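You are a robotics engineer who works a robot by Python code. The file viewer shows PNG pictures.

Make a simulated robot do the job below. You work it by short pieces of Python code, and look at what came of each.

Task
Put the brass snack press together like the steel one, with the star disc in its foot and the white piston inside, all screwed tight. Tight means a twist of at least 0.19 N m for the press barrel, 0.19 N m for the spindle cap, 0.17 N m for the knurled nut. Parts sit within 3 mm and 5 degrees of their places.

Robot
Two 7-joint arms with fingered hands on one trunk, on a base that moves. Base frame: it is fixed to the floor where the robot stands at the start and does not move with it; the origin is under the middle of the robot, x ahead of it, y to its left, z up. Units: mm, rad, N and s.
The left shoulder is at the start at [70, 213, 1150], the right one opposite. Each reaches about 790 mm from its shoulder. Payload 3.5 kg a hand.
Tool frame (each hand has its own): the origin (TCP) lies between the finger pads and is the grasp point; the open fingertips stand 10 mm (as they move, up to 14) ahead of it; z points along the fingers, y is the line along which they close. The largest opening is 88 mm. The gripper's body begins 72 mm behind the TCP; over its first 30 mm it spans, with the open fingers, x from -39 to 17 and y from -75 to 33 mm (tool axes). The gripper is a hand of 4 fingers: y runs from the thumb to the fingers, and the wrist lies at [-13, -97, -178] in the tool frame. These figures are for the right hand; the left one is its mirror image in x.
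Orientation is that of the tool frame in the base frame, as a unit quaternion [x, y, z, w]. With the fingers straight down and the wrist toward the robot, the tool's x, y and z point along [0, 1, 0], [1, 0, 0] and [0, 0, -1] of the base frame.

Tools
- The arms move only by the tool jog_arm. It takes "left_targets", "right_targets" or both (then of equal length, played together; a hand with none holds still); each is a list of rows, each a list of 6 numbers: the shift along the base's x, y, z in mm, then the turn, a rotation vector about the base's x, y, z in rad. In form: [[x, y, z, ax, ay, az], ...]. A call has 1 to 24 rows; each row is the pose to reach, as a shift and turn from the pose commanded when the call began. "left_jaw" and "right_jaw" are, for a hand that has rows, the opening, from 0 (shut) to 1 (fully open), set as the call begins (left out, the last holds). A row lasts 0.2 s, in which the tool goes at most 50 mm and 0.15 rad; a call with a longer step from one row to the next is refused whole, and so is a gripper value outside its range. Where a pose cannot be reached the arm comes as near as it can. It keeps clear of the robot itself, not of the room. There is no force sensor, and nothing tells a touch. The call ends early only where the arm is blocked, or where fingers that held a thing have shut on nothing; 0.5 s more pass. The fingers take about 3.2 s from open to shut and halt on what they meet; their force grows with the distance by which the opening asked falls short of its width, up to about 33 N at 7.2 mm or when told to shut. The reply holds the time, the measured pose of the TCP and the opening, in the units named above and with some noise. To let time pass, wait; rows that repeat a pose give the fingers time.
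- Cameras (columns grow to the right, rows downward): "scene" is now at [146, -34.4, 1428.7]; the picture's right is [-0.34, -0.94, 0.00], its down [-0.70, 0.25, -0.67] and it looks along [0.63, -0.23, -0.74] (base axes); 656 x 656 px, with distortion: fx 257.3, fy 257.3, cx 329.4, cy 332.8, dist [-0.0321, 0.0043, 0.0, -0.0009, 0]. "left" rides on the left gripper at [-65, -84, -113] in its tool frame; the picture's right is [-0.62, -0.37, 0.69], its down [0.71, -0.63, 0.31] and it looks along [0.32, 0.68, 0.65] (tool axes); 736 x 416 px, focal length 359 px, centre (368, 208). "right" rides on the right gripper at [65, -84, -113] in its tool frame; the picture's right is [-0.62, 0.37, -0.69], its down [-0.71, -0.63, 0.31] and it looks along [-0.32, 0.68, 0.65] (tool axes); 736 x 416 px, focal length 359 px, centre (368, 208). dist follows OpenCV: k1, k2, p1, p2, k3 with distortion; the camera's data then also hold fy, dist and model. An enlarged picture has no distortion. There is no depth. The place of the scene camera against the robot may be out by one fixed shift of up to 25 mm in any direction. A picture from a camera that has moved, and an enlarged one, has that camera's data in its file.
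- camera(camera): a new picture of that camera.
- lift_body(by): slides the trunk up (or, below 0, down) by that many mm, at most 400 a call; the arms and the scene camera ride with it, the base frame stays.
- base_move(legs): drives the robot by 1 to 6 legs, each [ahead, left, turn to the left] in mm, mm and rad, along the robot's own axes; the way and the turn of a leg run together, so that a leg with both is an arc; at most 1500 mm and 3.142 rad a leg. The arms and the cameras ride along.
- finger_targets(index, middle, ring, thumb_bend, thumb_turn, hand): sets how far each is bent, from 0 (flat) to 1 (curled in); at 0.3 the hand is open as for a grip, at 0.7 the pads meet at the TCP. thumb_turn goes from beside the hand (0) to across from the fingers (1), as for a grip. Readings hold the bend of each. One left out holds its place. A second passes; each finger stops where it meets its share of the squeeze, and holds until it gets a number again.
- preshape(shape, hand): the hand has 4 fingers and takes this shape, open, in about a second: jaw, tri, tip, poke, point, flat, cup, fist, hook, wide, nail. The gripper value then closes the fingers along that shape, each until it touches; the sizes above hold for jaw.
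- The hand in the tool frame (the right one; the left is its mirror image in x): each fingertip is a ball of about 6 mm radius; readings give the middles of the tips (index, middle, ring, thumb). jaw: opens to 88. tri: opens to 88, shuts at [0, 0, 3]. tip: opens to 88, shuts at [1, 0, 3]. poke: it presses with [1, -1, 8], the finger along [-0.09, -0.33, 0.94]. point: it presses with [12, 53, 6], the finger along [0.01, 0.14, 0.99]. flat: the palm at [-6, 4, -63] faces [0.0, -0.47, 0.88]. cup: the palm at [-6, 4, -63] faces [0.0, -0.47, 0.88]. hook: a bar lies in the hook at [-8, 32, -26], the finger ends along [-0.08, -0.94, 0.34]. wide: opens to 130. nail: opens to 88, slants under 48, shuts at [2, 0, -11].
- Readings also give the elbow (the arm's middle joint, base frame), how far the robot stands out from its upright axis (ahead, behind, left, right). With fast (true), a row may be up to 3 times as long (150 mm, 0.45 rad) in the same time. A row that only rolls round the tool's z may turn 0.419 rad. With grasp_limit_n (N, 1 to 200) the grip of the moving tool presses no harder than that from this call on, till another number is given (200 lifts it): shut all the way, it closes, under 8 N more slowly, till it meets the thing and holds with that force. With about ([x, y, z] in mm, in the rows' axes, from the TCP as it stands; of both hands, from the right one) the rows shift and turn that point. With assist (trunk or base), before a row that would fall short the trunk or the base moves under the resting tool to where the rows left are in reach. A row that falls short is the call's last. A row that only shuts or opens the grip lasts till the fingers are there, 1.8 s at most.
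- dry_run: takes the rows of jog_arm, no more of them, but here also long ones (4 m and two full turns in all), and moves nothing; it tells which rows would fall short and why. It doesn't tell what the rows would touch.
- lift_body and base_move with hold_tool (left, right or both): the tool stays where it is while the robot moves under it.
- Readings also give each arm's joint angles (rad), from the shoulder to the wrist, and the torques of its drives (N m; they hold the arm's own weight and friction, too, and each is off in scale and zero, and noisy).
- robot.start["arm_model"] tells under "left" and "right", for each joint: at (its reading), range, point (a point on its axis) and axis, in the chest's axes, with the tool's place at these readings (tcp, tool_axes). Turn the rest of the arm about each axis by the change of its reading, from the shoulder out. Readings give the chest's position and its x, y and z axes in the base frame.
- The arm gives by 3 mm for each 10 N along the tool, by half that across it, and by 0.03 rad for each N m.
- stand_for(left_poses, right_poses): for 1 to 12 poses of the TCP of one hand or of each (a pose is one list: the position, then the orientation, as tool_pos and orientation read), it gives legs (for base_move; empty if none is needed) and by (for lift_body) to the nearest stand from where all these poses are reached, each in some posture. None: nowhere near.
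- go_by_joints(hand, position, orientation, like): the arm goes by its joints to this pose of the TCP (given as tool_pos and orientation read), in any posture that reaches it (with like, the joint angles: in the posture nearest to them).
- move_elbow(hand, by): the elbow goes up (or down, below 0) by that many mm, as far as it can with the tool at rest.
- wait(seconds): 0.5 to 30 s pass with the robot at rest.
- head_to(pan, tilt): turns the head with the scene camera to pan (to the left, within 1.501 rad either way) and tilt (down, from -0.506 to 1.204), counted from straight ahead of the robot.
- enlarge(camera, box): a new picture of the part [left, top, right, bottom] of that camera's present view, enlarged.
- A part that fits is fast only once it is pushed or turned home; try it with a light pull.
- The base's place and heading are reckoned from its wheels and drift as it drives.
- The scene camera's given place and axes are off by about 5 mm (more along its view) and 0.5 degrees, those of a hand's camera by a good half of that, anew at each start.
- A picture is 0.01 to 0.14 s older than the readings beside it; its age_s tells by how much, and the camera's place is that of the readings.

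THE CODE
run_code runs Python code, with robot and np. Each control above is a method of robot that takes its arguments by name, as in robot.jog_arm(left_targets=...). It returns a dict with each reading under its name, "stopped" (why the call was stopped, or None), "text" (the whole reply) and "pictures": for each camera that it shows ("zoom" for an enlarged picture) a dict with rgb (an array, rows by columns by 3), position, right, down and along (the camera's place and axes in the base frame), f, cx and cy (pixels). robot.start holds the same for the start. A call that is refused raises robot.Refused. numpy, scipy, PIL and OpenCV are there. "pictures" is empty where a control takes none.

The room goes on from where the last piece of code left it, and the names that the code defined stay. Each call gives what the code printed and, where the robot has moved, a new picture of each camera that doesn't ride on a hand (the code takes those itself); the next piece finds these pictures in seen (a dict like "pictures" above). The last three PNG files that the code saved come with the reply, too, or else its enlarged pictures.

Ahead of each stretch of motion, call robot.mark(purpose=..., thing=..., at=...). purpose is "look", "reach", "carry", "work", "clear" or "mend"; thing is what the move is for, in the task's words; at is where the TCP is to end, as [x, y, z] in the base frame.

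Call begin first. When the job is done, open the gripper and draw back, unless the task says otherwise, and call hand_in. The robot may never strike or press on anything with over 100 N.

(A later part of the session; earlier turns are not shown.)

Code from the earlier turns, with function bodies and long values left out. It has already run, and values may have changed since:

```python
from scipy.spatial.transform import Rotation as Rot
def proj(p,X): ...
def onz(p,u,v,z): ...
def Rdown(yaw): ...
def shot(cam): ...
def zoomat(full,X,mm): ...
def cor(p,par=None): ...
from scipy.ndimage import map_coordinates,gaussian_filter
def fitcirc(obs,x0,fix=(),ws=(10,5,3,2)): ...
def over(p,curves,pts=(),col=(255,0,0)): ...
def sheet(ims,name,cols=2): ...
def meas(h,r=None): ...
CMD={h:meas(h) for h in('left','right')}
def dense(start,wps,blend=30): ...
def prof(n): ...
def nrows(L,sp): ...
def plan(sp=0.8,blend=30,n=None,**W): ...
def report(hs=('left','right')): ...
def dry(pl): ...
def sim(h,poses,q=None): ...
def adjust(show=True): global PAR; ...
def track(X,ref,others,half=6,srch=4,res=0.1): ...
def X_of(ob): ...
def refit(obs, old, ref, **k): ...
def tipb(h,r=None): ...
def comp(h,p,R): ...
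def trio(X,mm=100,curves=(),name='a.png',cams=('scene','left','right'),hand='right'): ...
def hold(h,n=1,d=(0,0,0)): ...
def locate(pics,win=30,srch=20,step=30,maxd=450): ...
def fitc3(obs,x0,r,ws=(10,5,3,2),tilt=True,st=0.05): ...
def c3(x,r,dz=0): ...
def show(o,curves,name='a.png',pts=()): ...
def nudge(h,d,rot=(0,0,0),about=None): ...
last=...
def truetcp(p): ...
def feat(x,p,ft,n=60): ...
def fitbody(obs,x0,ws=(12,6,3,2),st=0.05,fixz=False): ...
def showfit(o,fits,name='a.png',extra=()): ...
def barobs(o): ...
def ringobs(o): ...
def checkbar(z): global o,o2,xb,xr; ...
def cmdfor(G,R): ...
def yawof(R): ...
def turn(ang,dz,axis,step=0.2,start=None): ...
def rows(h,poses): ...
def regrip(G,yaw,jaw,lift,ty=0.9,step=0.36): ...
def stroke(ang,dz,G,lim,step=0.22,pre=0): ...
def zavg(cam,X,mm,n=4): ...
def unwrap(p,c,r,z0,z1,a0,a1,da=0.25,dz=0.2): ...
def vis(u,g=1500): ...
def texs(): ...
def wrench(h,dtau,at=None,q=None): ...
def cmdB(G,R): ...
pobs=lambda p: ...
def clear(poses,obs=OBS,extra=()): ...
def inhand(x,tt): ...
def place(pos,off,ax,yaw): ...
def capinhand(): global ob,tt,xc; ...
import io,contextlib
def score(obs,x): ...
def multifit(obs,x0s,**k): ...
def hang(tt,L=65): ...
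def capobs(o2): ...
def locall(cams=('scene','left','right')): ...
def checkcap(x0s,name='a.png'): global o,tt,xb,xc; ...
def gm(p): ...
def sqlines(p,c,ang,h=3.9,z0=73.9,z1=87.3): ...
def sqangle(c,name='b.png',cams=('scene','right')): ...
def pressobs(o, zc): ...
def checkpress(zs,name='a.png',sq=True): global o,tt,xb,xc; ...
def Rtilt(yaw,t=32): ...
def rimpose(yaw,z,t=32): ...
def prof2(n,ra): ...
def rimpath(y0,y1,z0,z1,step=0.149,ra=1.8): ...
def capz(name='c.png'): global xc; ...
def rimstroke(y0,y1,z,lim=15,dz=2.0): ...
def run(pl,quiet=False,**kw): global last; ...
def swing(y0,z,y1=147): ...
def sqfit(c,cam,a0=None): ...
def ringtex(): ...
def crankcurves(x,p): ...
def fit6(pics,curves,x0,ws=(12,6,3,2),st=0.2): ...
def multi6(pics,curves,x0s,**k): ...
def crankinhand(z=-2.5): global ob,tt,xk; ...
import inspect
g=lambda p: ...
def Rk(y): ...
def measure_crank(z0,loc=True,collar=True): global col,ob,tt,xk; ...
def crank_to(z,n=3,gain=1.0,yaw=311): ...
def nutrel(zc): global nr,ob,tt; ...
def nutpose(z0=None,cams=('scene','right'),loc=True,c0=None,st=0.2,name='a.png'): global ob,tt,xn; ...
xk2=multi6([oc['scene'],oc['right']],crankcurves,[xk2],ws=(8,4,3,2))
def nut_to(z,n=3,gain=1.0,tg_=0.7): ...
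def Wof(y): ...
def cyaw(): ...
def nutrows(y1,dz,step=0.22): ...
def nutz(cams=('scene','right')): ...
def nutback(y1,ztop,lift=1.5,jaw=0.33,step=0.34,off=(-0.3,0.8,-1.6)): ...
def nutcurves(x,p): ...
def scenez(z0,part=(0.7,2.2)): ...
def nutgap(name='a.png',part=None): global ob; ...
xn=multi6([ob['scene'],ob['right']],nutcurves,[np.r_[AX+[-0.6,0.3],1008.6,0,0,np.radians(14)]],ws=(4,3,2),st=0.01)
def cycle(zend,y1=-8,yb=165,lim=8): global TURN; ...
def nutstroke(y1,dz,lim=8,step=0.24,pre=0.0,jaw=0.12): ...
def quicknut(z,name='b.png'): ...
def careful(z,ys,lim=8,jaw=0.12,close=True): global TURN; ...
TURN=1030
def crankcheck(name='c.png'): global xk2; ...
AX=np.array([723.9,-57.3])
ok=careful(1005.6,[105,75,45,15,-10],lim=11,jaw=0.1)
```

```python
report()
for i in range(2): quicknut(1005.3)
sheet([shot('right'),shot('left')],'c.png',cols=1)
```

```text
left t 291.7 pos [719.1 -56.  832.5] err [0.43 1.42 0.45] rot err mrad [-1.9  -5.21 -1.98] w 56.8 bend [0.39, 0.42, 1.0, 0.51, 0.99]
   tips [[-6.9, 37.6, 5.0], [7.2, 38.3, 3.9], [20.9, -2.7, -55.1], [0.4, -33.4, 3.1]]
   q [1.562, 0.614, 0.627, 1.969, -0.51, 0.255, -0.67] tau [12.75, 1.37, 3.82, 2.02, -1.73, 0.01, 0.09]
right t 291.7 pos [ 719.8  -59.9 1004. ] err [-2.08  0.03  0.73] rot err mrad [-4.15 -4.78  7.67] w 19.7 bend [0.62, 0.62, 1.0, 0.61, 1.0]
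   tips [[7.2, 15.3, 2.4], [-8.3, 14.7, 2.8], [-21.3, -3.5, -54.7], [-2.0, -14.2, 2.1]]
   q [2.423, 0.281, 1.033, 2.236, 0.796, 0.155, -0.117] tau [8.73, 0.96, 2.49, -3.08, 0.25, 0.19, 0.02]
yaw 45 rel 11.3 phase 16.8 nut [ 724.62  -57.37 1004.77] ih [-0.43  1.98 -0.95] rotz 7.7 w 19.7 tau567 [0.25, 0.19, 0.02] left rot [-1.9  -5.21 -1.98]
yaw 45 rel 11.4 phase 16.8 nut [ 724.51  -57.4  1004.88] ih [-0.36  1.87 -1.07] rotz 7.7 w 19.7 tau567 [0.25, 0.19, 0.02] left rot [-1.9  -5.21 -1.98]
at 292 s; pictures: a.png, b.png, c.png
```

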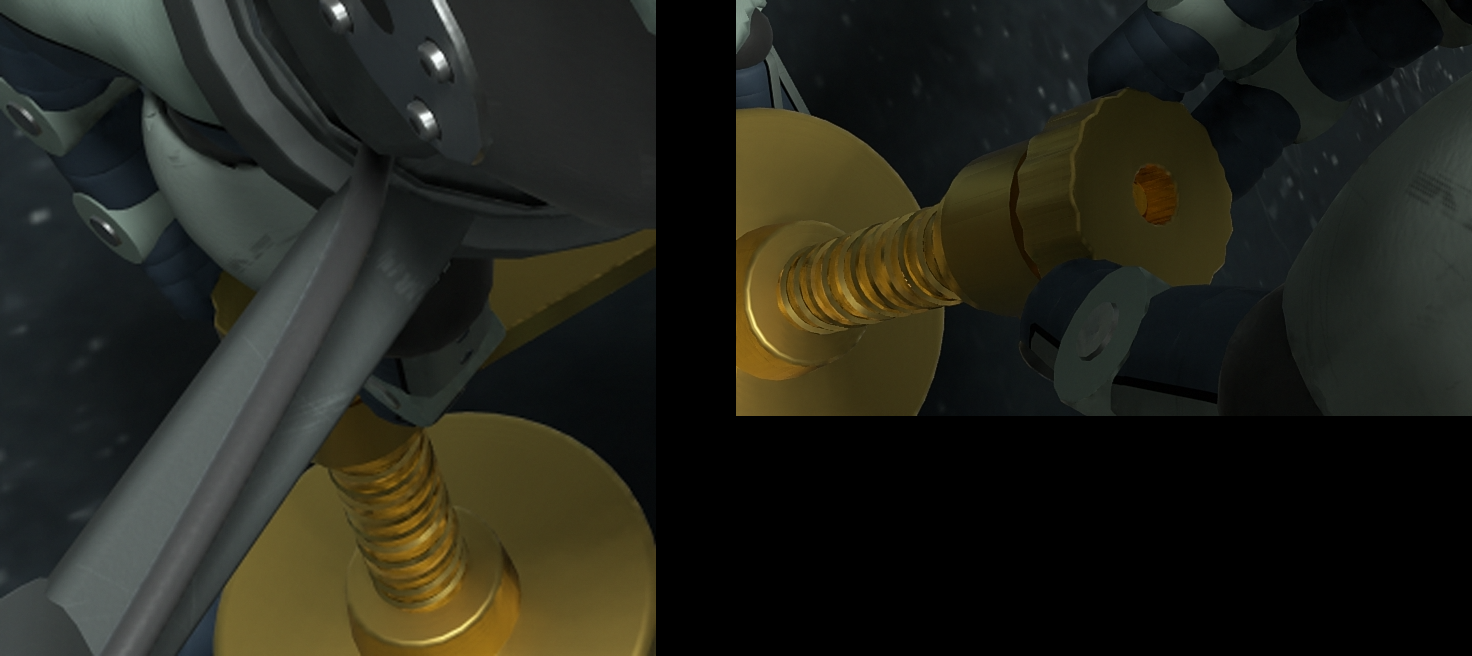

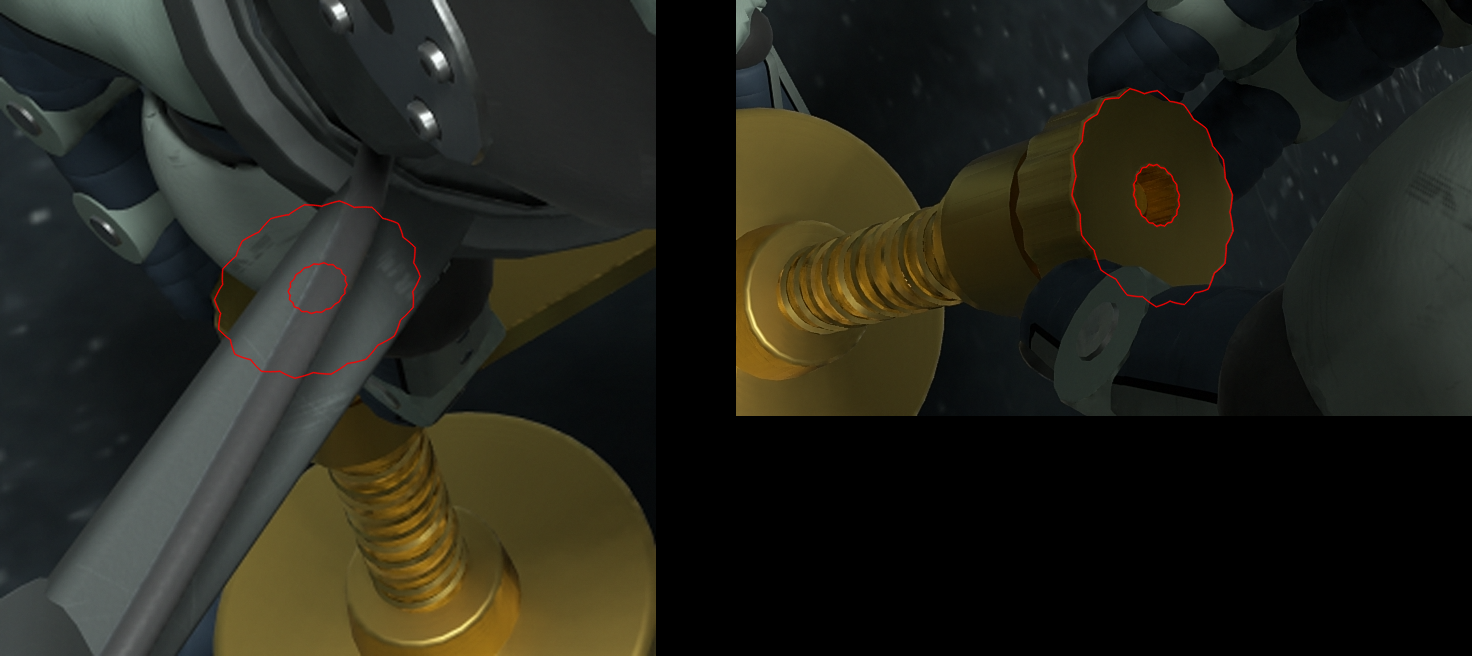

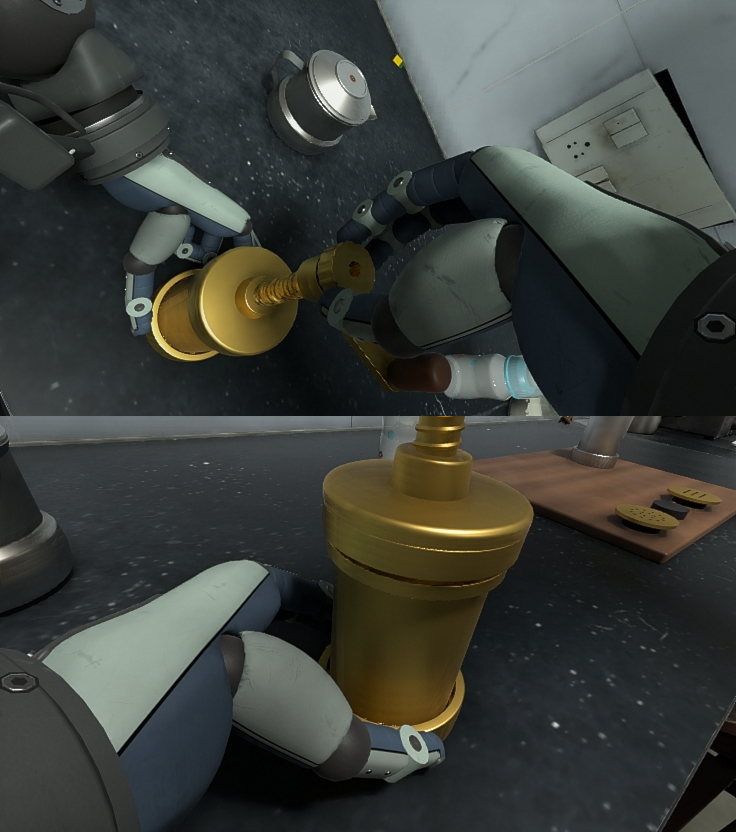

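```python
LOG=[]
def state(tag):
    rel,ih=quicknut(1005.3)
    with contextlib.redirect_stdout(io.StringIO()): locall(('left',))
    d={'tag':tag,'phase':np.degrees(xn[5])%20,'cmd':CMD['right'],'r':last}
    for c in('left','right'):
        q=cor(shot(c)); d[c]=(q['position'],np.array([q['right'],q['down'],q['along']]).T)
    LOG.append(d); a=LOG[0]
    dl=Rot.from_matrix(d['left'][1]@a['left'][1].T).as_rotvec()*1000
    dr=Rot.from_matrix(d['right'][1]@a['right'][1].T@a['cmd'][1]@d['cmd'][1].T).as_rotvec()*1000
    print('   ',tag,'left turn mrad',dl,'right vs cmd mrad',dr,'tips',last['right_fingertips'],'ltau',last['left_joint torques'][4:],'ltips',last['left_fingertips'][3])
state('11N')
run({'right':[CMD['right']]*2+nutrows(36,0,0.06)},quiet=True,right_jaw=0.08,grasp_limit_n=20); state('20N -9')
```

```text
yaw 45 rel 11.3 phase 16.7 nut [ 724.65  -57.37 1004.76] ih [-0.44  1.99 -0.92] rotz 7.7 w 19.7 tau567 [0.25, 0.19, 0.02] left rot [-1.9  -5.21 -1.98]
    11N left turn mrad [0. 0. 0.] right vs cmd mrad [ 0. -0. -0.] tips [[7.2, 15.3, 2.4], [-8.3, 14.7, 2.8], [-21.3, -3.5, -54.7], [-2.0, -14.2, 2.1]] ltau [-1.73, 0.01, 0.09] ltips [0.4, -33.4, 3.1]
yaw 36 rel 6.6 phase 3.0 nut [ 725.14  -57.37 1003.96] ih [-0.2   2.32 -0.29] rotz 7.1 w 17.7 tau567 [0.18, 0.19, 0.07] left rot [-1.9  -5.21 -1.98]
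    20N -9 left turn mrad [ 0.46  0.28 -0.03] right vs cmd mrad [-0.73  6.31 -1.8 ] tips [[8.1, 13.9, 3.2], [-6.6, 15.0, 3.0], [-21.3, -3.5, -54.7], [-1.2, -13.5, 1.7]] ltau [-1.88, 0.1, 0.15] ltips [0.4, -33.4, 3.1]
at 293 s; pictures: scene, a.png, b.png
```

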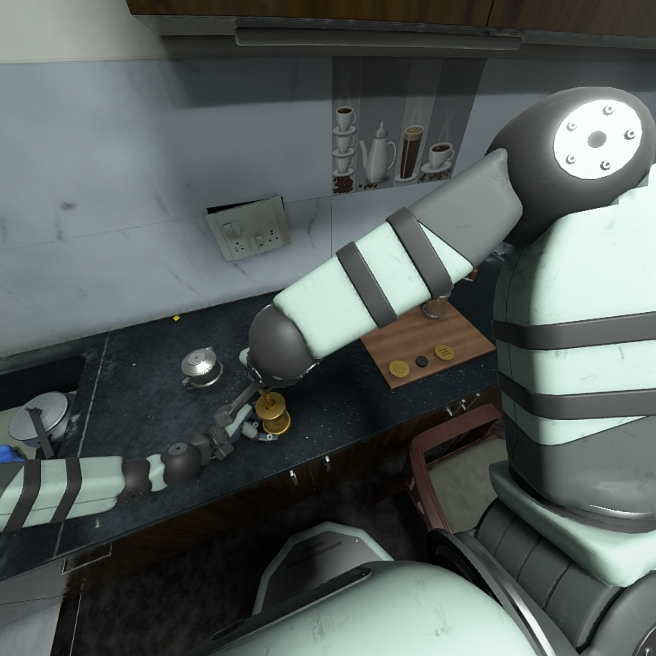

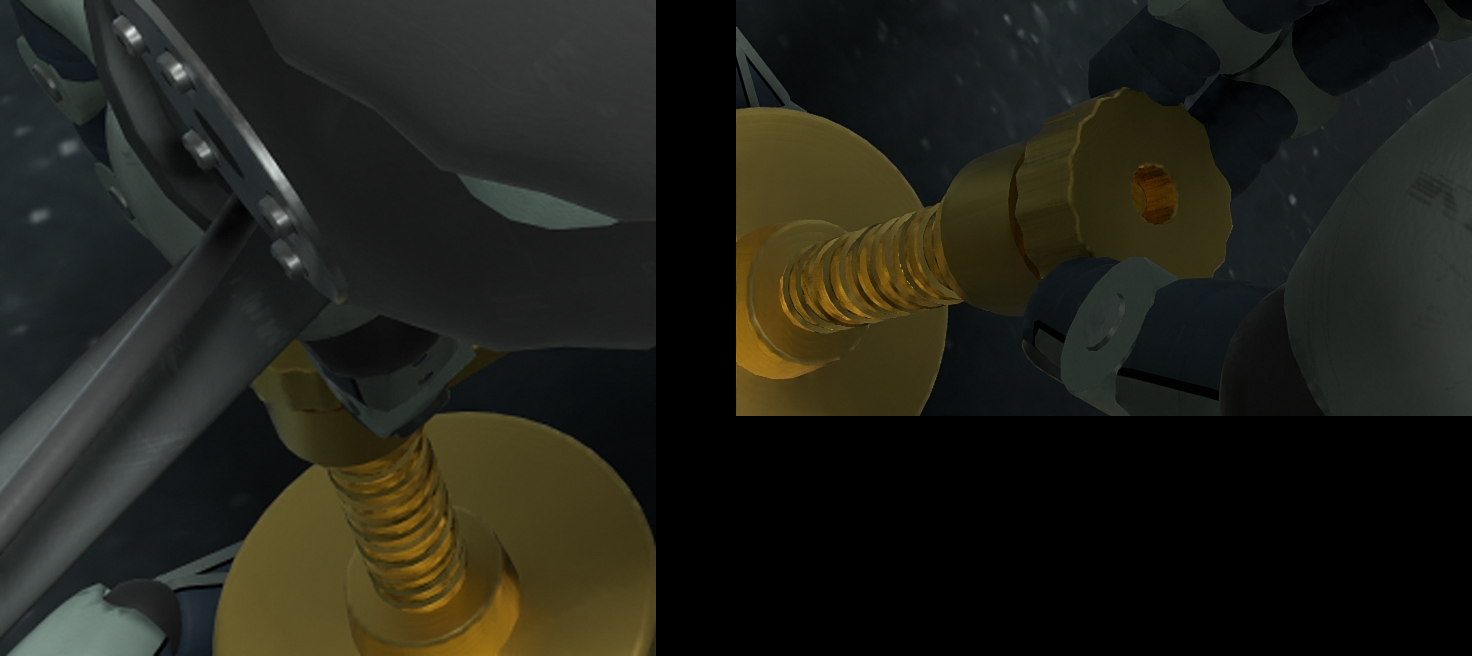

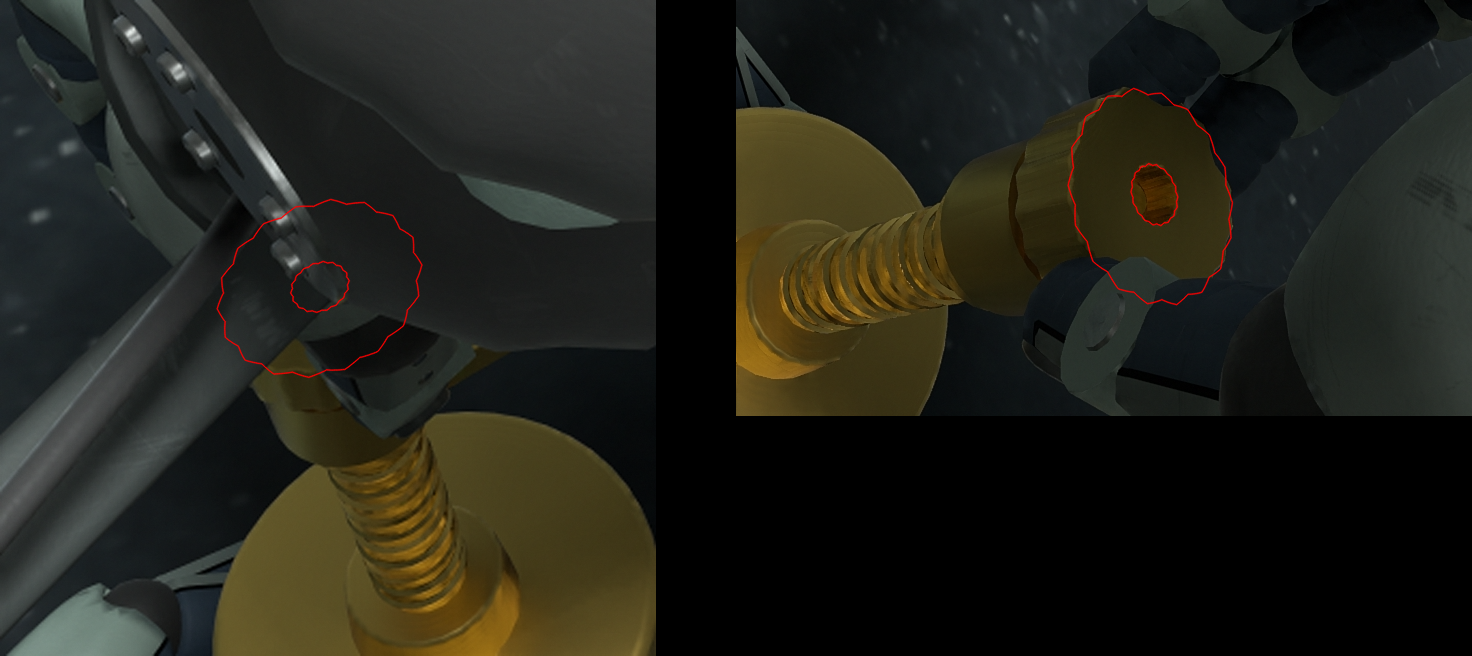

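```python
def phase(z=1005.3,name='c.png'):
    f=shot('right'); ps=[zoomat(f,np.r_[AX,z],38) for _ in range(4)]; p=dict(ps[0]); im=np.mean([q['rgb'].astype(np.float32) for q in ps],0)
    p['rgb']=np.clip(im*(170/np.percentile(im[...,0],90)),0,255).astype(np.uint8)
    for k in list(p):
        if k.startswith('_') and k not in('_k','_M'): del p[k]
    h=fitcirc([(p,'all')],np.r_[AX,z,3.52],fix=(2,3),ws=(24,10,4,2))[0]; c=cor(p); G=np.sqrt(gm(p)); best=(-1,)
    for s in (0.99,1,1.01):
      for dx in np.arange(-.3,.31,.1):
        for dy in np.arange(-.3,.31,.1):
            for a in np.arange(0,20,0.5):
                x=np.r_[h[:3]+[dx,dy,0],0,0,np.radians(a)]; P=nutcurves(x,c)[0]; P=x[:3]+(P-x[:3])*s; sc=map_coordinates(G,proj(c,P).T[::-1],order=1).mean()
                if sc>best[0]: best=(sc,a,x,P)
    print('  phase',best[1],'score %.2f'%best[0],'centre',best[2][:3]); sheet([p,over(p,[best[3]])],name); return best[1]
ph=phase()
```

```text
phase 9.0 score 3.68 centre [ 724.01  -57.41 1005.3 ]
at 293 s; pictures: c.png
```

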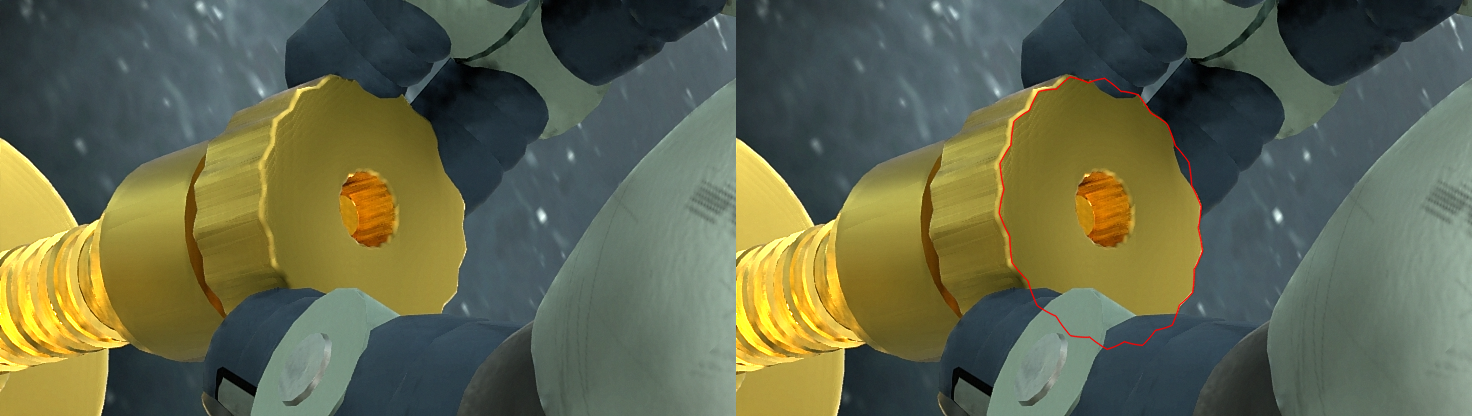

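```python
def state(tag):
    with contextlib.redirect_stdout(io.StringIO()): locall(('left','right'))
    d={'tag':tag,'phase':phase(),'cmd':CMD['right'],'r':last}
    for c in('left','right'):
        q=cor(shot(c)); d[c]=(q['position'],np.array([q['right'],q['down'],q['along']]).T)
    LOG.append(d); a=LOG[0]
    dl=Rot.from_matrix(d['left'][1]@a['left'][1].T).as_rotvec()*1000
    dr=Rot.from_matrix(d['right'][1]@a['right'][1].T@a['cmd'][1]@d['cmd'][1].T).as_rotvec()*1000
    print('   ',tag,'yaw %.1f'%cyaw(),'left turn mrad',dl,'right vs cmd mrad',dr,'tips',last['right_fingertips'],'rtau',last['right_joint torques'][4:],'ltau',last['left_joint torques'][4:],'ltips',last['left_fingertips'][3])
run({'right':nutrows(26,0,0.08)},quiet=True,right_jaw=0.08,grasp_limit_n=20); state('20N -19')
```

```text
phase 0.0 score 3.81 centre [ 724.07  -57.37 1005.3 ]
    20N -19 yaw 26.0 left turn mrad [-0.03  0.26 -0.82] right vs cmd mrad [-0.7   2.82  3.58] tips [[8.1, 13.9, 3.2], [-6.6, 15.0, 3.0], [-21.3, -3.5, -54.7], [-1.2, -13.5, 1.7]] rtau [0.35, 0.1, 0.21] ltau [-1.74, -0.07, 0.12] ltips [0.4, -33.4, 3.1]
at 294 s; pictures: scene, c.png
```

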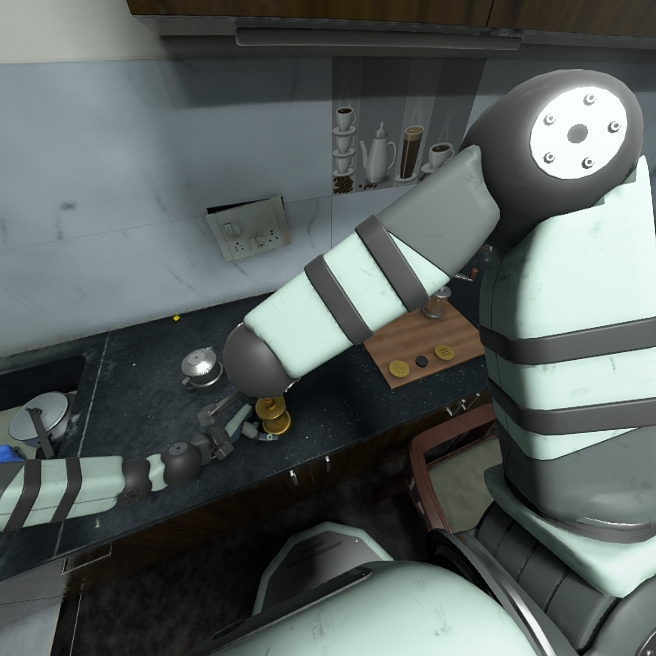

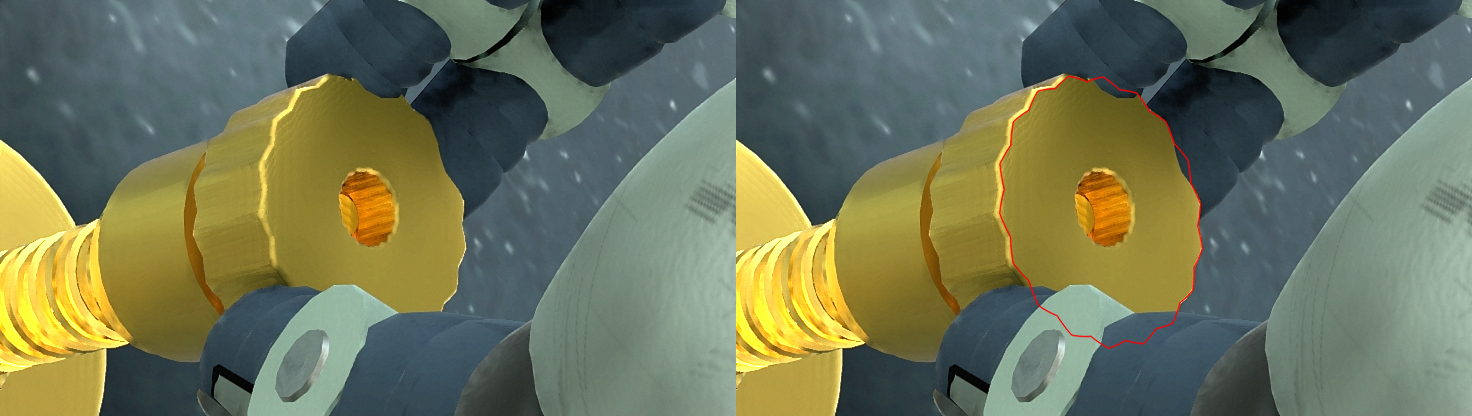

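```python
run({'right':nutrows(16,0,0.08)},quiet=True,right_jaw=0.08,grasp_limit_n=20); state('20N -29')
```

```text
phase 11.5 score 3.80 centre [ 723.78  -57.21 1005.3 ]
    20N -29 yaw 16.0 left turn mrad [-0.25  1.46 -3.51] right vs cmd mrad [-0.65  4.96  0.9 ] tips [[7.0, 14.7, 3.0], [-5.6, 15.1, 3.2], [-21.3, -3.5, -54.7], [-1.2, -13.5, 1.7]] rtau [0.38, 0.06, 0.25] ltau [-1.56, 0.11, 0.16] ltips [0.4, -33.4, 3.1]
at 295 s; pictures: scene, c.png
```

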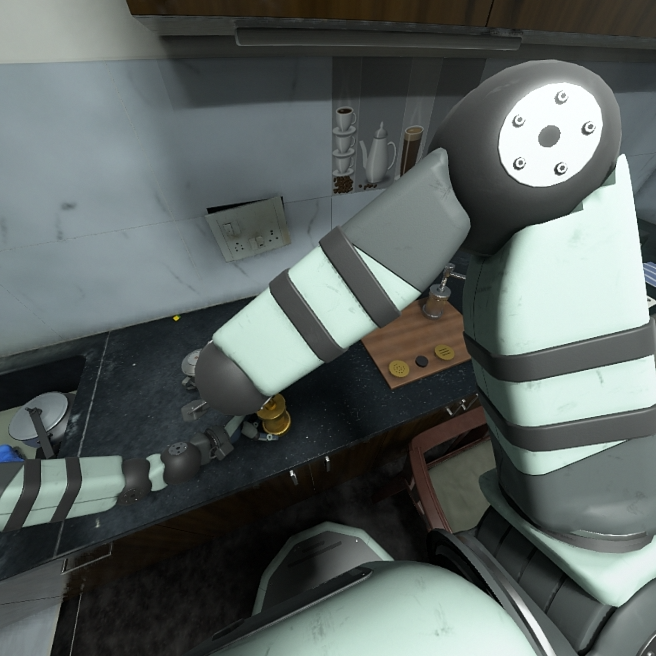

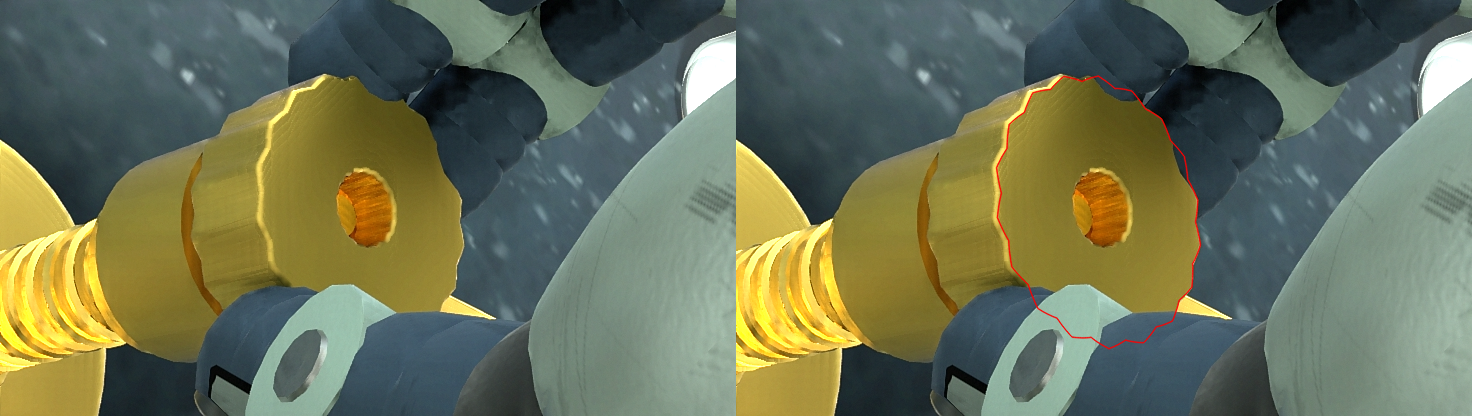

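```python
run({'right':nutrows(6,0,0.08)},quiet=True,right_jaw=0.08,grasp_limit_n=20); state('20N -39')
```

```text
phase 15.5 score 2.11 centre [ 723.93  -57.35 1005.3 ]
    20N -39 yaw 6.0 left turn mrad [-1.51 -6.06 -0.53] right vs cmd mrad [ 1.7  -0.64 -8.22] tips [[6.0, 4.8, 0.5], [-7.6, 6.1, -0.4], [-21.3, -3.5, -54.7], [11.3, 2.7, -4.8]] rtau [0.33, -0.19, 0.0] ltau [-1.08, 0.62, 0.13] ltips [0.5, -33.1, 2.7]
at 297 s; pictures: scene, c.png
```

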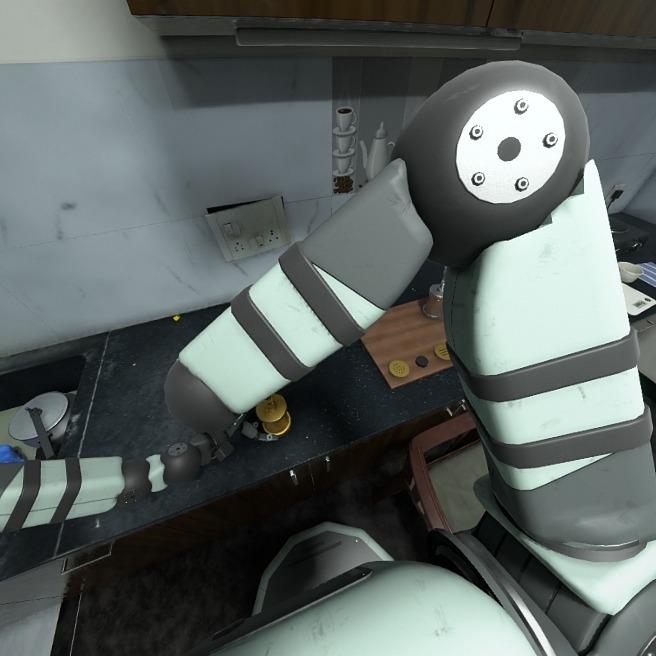

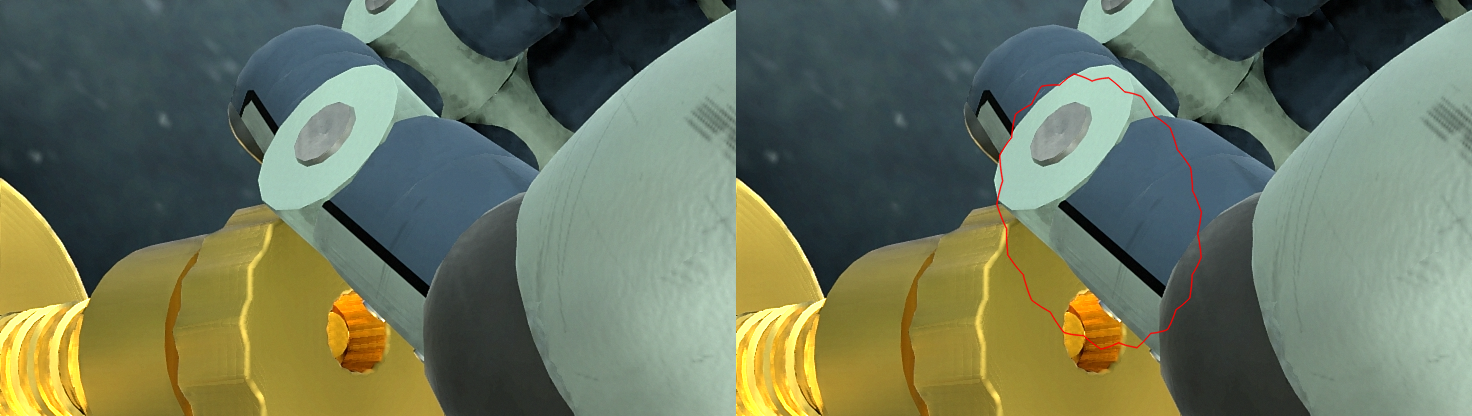

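```python
report()
fr=shot('right'); fl=shot('left'); fs=shot('scene')
sheet([fr,fl],'c.png',cols=1); sheet([zoomat(fs,np.r_[AX,900],220)],'a.png')
```

```text
left t 296.6 pos [719.9 -57.1 834.5] err [1.23 0.32 2.45] rot err mrad [ -2.85 -12.82  -1.27] w 56.7 bend [0.39, 0.42, 1.0, 0.51, 1.0]
   tips [[-7.5, 37.0, 5.0], [5.0, 37.5, 3.1], [20.9, -2.7, -55.1], [0.5, -33.1, 2.7]]
   q [1.562, 0.616, 0.627, 1.974, -0.515, 0.257, -0.679] tau [11.56, 1.89, 3.1, 0.31, -1.08, 0.62, 0.13]
right t 296.6 pos [ 721.4  -59.5 1003.3] err [-0.28  0.01  0.03] rot err mrad [-5.5  -3.12  0.  ] w 10.5 bend [0.72, 0.71, 1.0, 0.74, 0.96]
   tips [[6.0, 4.8, 0.5], [-7.6, 6.1, -0.4], [-21.3, -3.5, -54.7], [11.3, 2.7, -4.8]]
   q [2.485, -0.063, 1.093, 2.103, 1.131, -0.072, 0.703] tau [8.5, 3.77, 2.6, -2.8, 0.33, -0.19, 0.0]
at 297 s; pictures: c.png, a.png
```

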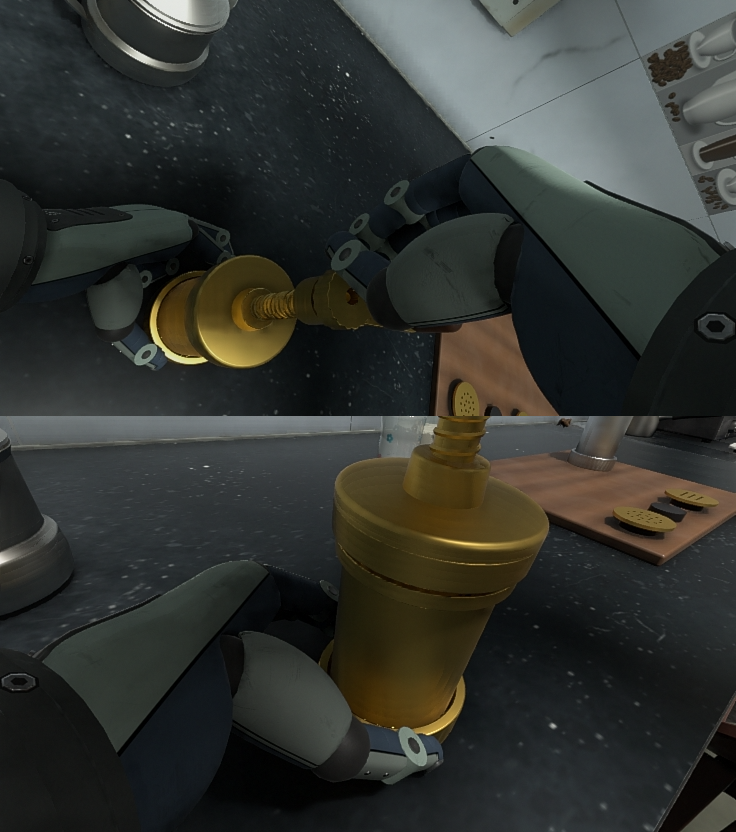

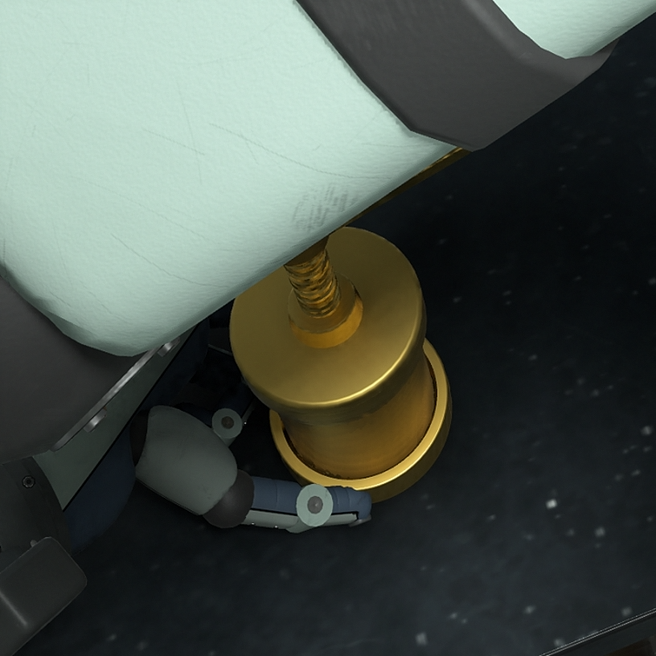

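```python
pz=zoomat(fr,np.r_[AX+[-10,-12],1003],55); c=cor(pz); tt=truetcp(pz); Rm=meas('right')[1]
X=onz(cor(fr),353,296.5,1007); print('nut approx',X,'tool',Rm.T@(X-tt))
o=trio(np.r_[AX,885],125,hand=None)
with contextlib.redirect_stdout(io.StringIO()): locall()
bo=[(o[c_],('s',25,62,26.95,s)) for c_ in('left','right','scene') for s in(1,-1)]
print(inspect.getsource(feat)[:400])
xl=multifit(bo,[np.r_[AX+[-1,-1],830,a,b] for a in(0.04,0.07) for b in(-0.04,-0.07)],ws=(20,10,5,2),st=0.3,fixz=True)
showfit(o,[(bo,xl)])
```

```text
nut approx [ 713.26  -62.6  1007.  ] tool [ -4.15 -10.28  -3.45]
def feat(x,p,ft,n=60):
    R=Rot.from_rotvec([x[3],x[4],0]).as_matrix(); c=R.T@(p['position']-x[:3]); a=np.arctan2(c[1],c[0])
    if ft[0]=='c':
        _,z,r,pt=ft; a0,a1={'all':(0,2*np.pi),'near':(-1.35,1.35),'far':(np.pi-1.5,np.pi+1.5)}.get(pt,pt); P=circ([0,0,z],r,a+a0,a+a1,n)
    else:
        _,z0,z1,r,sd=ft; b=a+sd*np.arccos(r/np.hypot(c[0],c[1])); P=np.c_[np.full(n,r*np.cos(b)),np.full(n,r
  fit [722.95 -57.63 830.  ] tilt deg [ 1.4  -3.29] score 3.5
at 297 s; pictures: a.png
```

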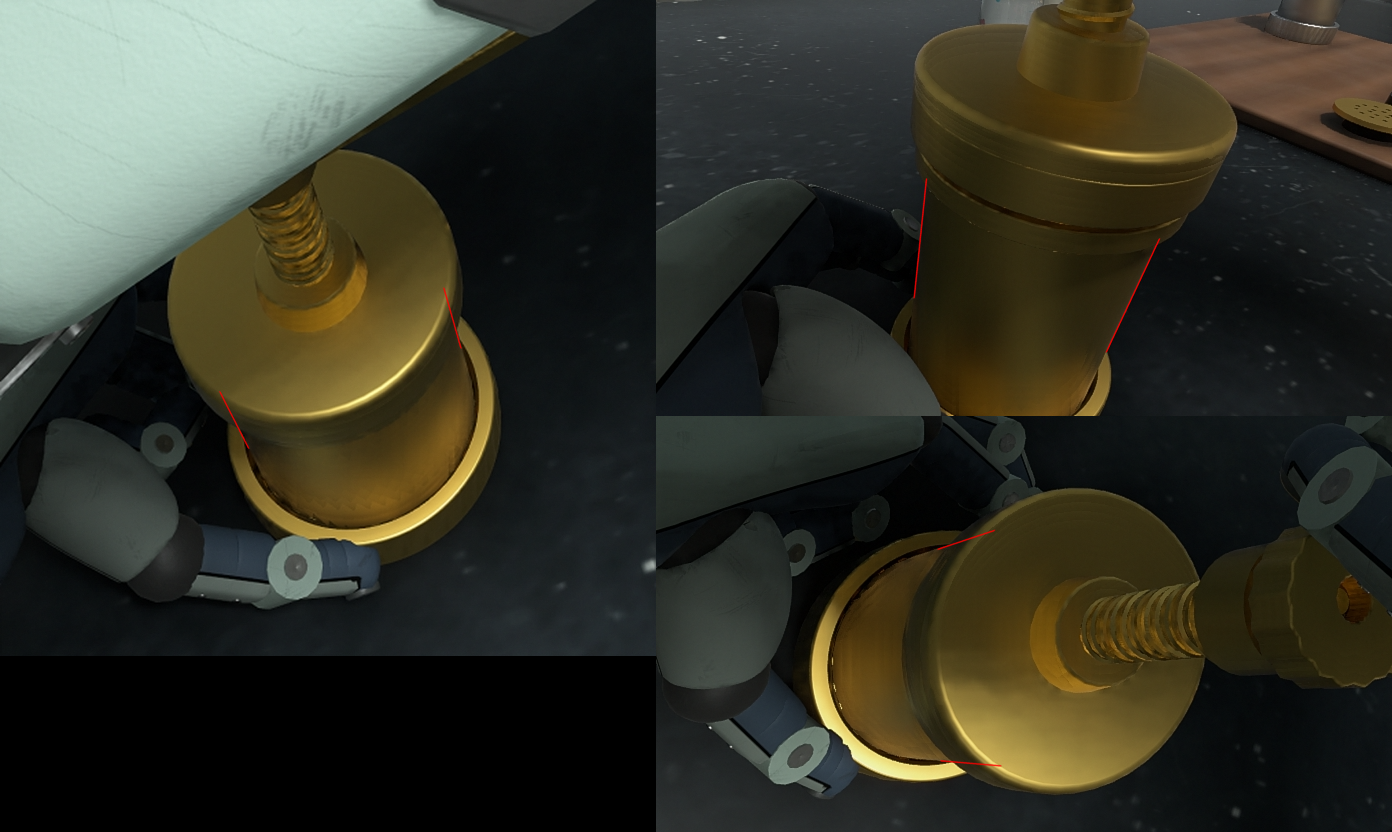

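```python
p,R=CMD['right']
robot.mark(purpose='mend',thing='knurled nut',at=(p+[14,7,28]).tolist())
r=run({'right':[(p+np.array(d,float),R) for d in ([1.5,.7,0],[4.5,2,0],[8,3.7,0],[11,5,0.5],[13,6,2.5],[14,7,9],[14,7,20],[14,7,28])]},right_jaw=0.08,grasp_limit_n=8)
o=trio(np.r_[AX,885],125,hand=None)
with contextlib.redirect_stdout(io.StringIO()): locall()
bo=[(o[c_],('s',25,62,26.95,s)) for c_ in('left','right','scene') for s in(1,-1)]
xl=multifit(bo,[np.r_[AX,828,a,b] for a,b in((0,0),(0.02,-0.04))],ws=(20,10,5,2),st=0.3,fixz=True)
showfit(o,[(bo,xl)]); report(['left']); ph=phase()
```

```text
STOPPED stopped in row 4 (right hand): the held thing left the tool; the commanded pose is now the measured one
right t 298.1 pos [ 730.7  -53.2 1004.2] err [0. 0. 0.] rot err mrad [0. 0. 0.] w 6.9 bend [0.66, 0.66, 0.95, 0.66, 1.0]
   tips [[7.8, 9.0, 4.2], [-6.9, 9.6, 4.0], [-21.3, -6.7, -46.6], [-2.4, -12.4, 2.6]]
   q [2.473, -0.065, 1.072, 2.056, 1.121, -0.077, 0.661] tau [8.98, 4.33, 1.9, -2.21, 0.84, -0.16, -0.04]
  fit [723.54 -58.12 828.  ] tilt deg [ 4.27 -1.63] score 3.4
left t 298.1 pos [720.2 -57.2 834.7] err [1.53 0.22 2.65] rot err mrad [ -4.76 -12.31  -3.17] w 55.6 bend [0.4, 0.42, 1.0, 0.51, 0.99]
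   tips [[-7.5, 37.0, 5.0], [5.8, 37.3, 2.9], [20.9, -2.7, -55.1], [-0.8, -33.0, 3.2]]
   q [1.562, 0.614, 0.627, 1.972, -0.515, 0.255, -0.677] tau [11.48, 1.03, 3.38, 0.17, -1.11, 0.61, 0.04]
  phase 3.0 score 1.82 centre [ 725.13  -54.97 1005.3 ]
at 298 s; pictures: scene, a.png, c.png
```

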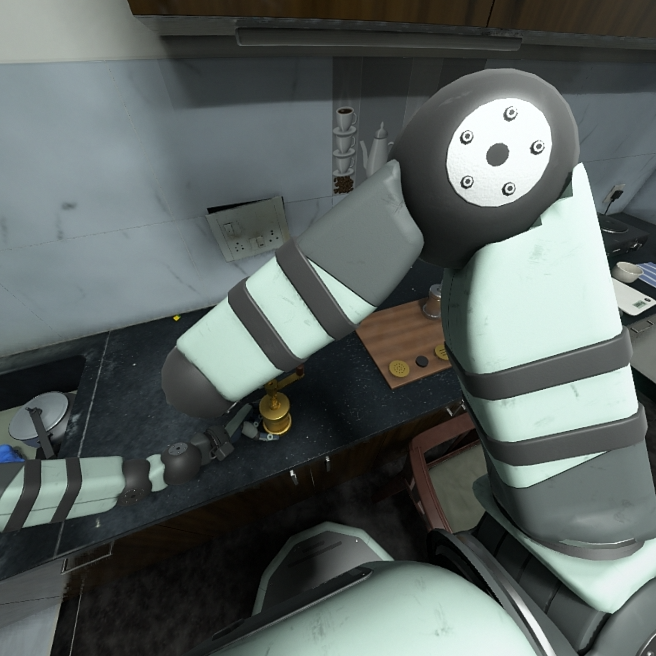

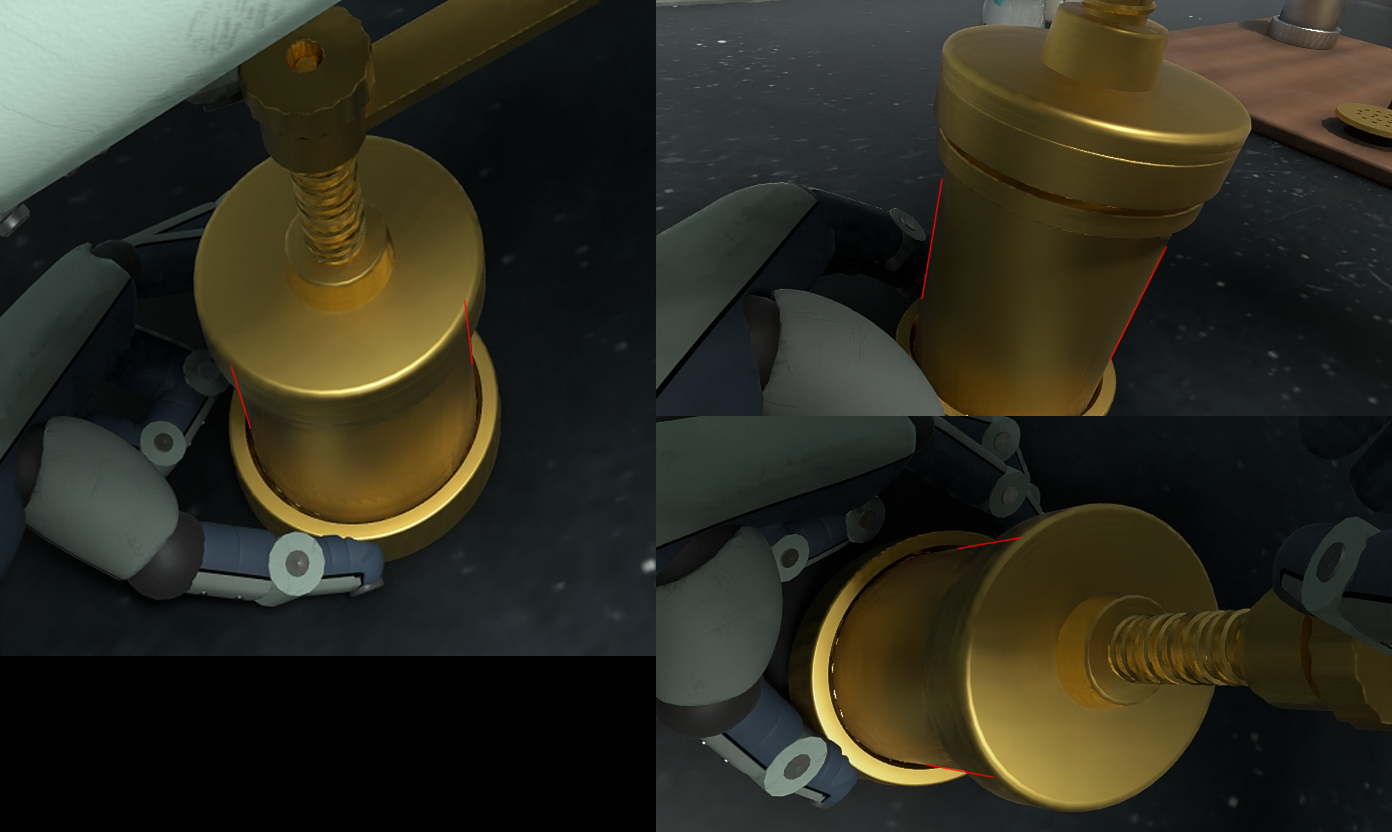

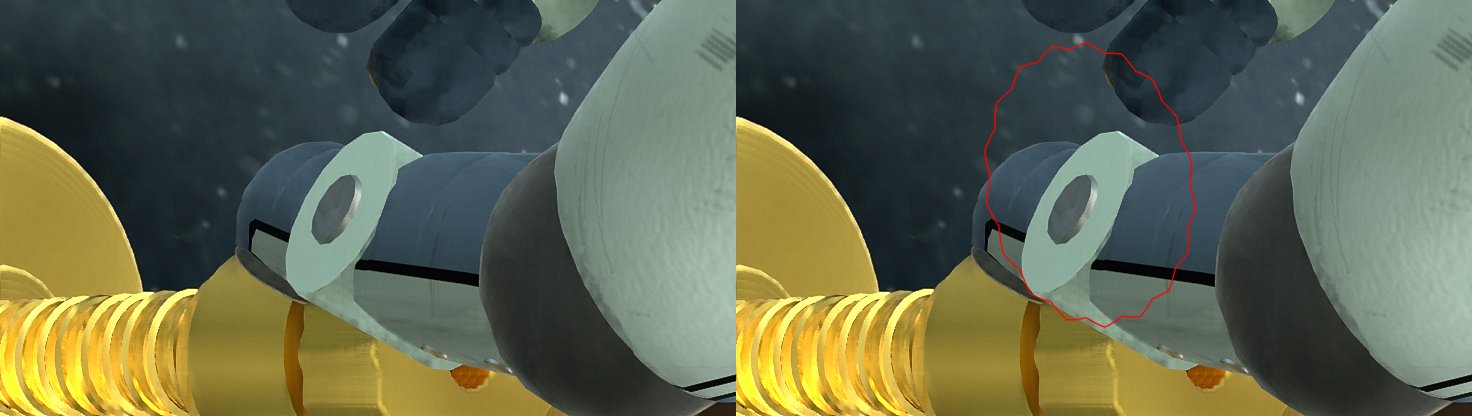

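```python
p,R=CMD['right']; R=Rdown(np.radians(6))
robot.mark(purpose='mend',thing='knurled nut',at=(p+[6,17,28]).tolist())
r=run({'right':[(p+np.array(d,float),R) for d in ([1,1.5,0],[2,4.5,0],[3.5,8,0],[5,11.5,0.5],[6,14.5,2],[6,17,8],[6,17,19],[6,17,28])]})
def lean():
    global o,xl
    o=trio(np.r_[AX,885],125,hand=None)
    with contextlib.redirect_stdout(io.StringIO()): locall()
    bo=[(o[c_],('s',25,62,26.95,s)) for c_ in('left','right','scene') for s in(1,-1)]
    xl=multifit(bo,[np.r_[AX,828,a,b] for a,b in((0,0),(0.04,-0.02))],ws=(20,10,5,2),st=0.3,fixz=True)
    showfit(o,[(bo,xl)]); report(['left'])
lean(); ph=phase()
```

```text
right t 300.2 pos [ 737.8  -38.2 1033. ] err [ 1.1 -2.   0.8] rot err mrad [0.   0.   2.83] w 6.3 bend [0.66, 0.66, 0.95, 0.67, 1.0]
   tips [[7.8, 9.0, 4.2], [-6.9, 9.6, 4.0], [-21.3, -6.7, -46.6], [-0.2, -9.3, 3.4]]
   q [2.519, -0.066, 1.093, 1.965, 1.121, -0.157, 0.579] tau [9.1, 4.45, 1.97, -4.03, 0.6, 0.32, -0.01]
  fit [723.78 -57.66 828.  ] tilt deg [-0.65 -0.82] score 3.53
left t 300.2 pos [719.8 -56.  833.1] err [1.13 1.42 1.05] rot err mrad [-4.93 -8.5  -1.97] w 56.2 bend [0.39, 0.42, 1.0, 0.51, 1.0]
   tips [[-7.2, 37.8, 5.3], [8.2, 36.8, 3.4], [20.9, -2.7, -55.1], [0.5, -32.6, 3.3]]
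   q [1.562, 0.616, 0.627, 1.972, -0.515, 0.257, -0.675] tau [12.93, 0.13, 4.05, 2.19, -1.82, -0.1, 0.08]
  phase 11.5 score 5.09 centre [ 723.42  -57.35 1005.3 ]
at 300 s; pictures: scene, a.png, c.png
```

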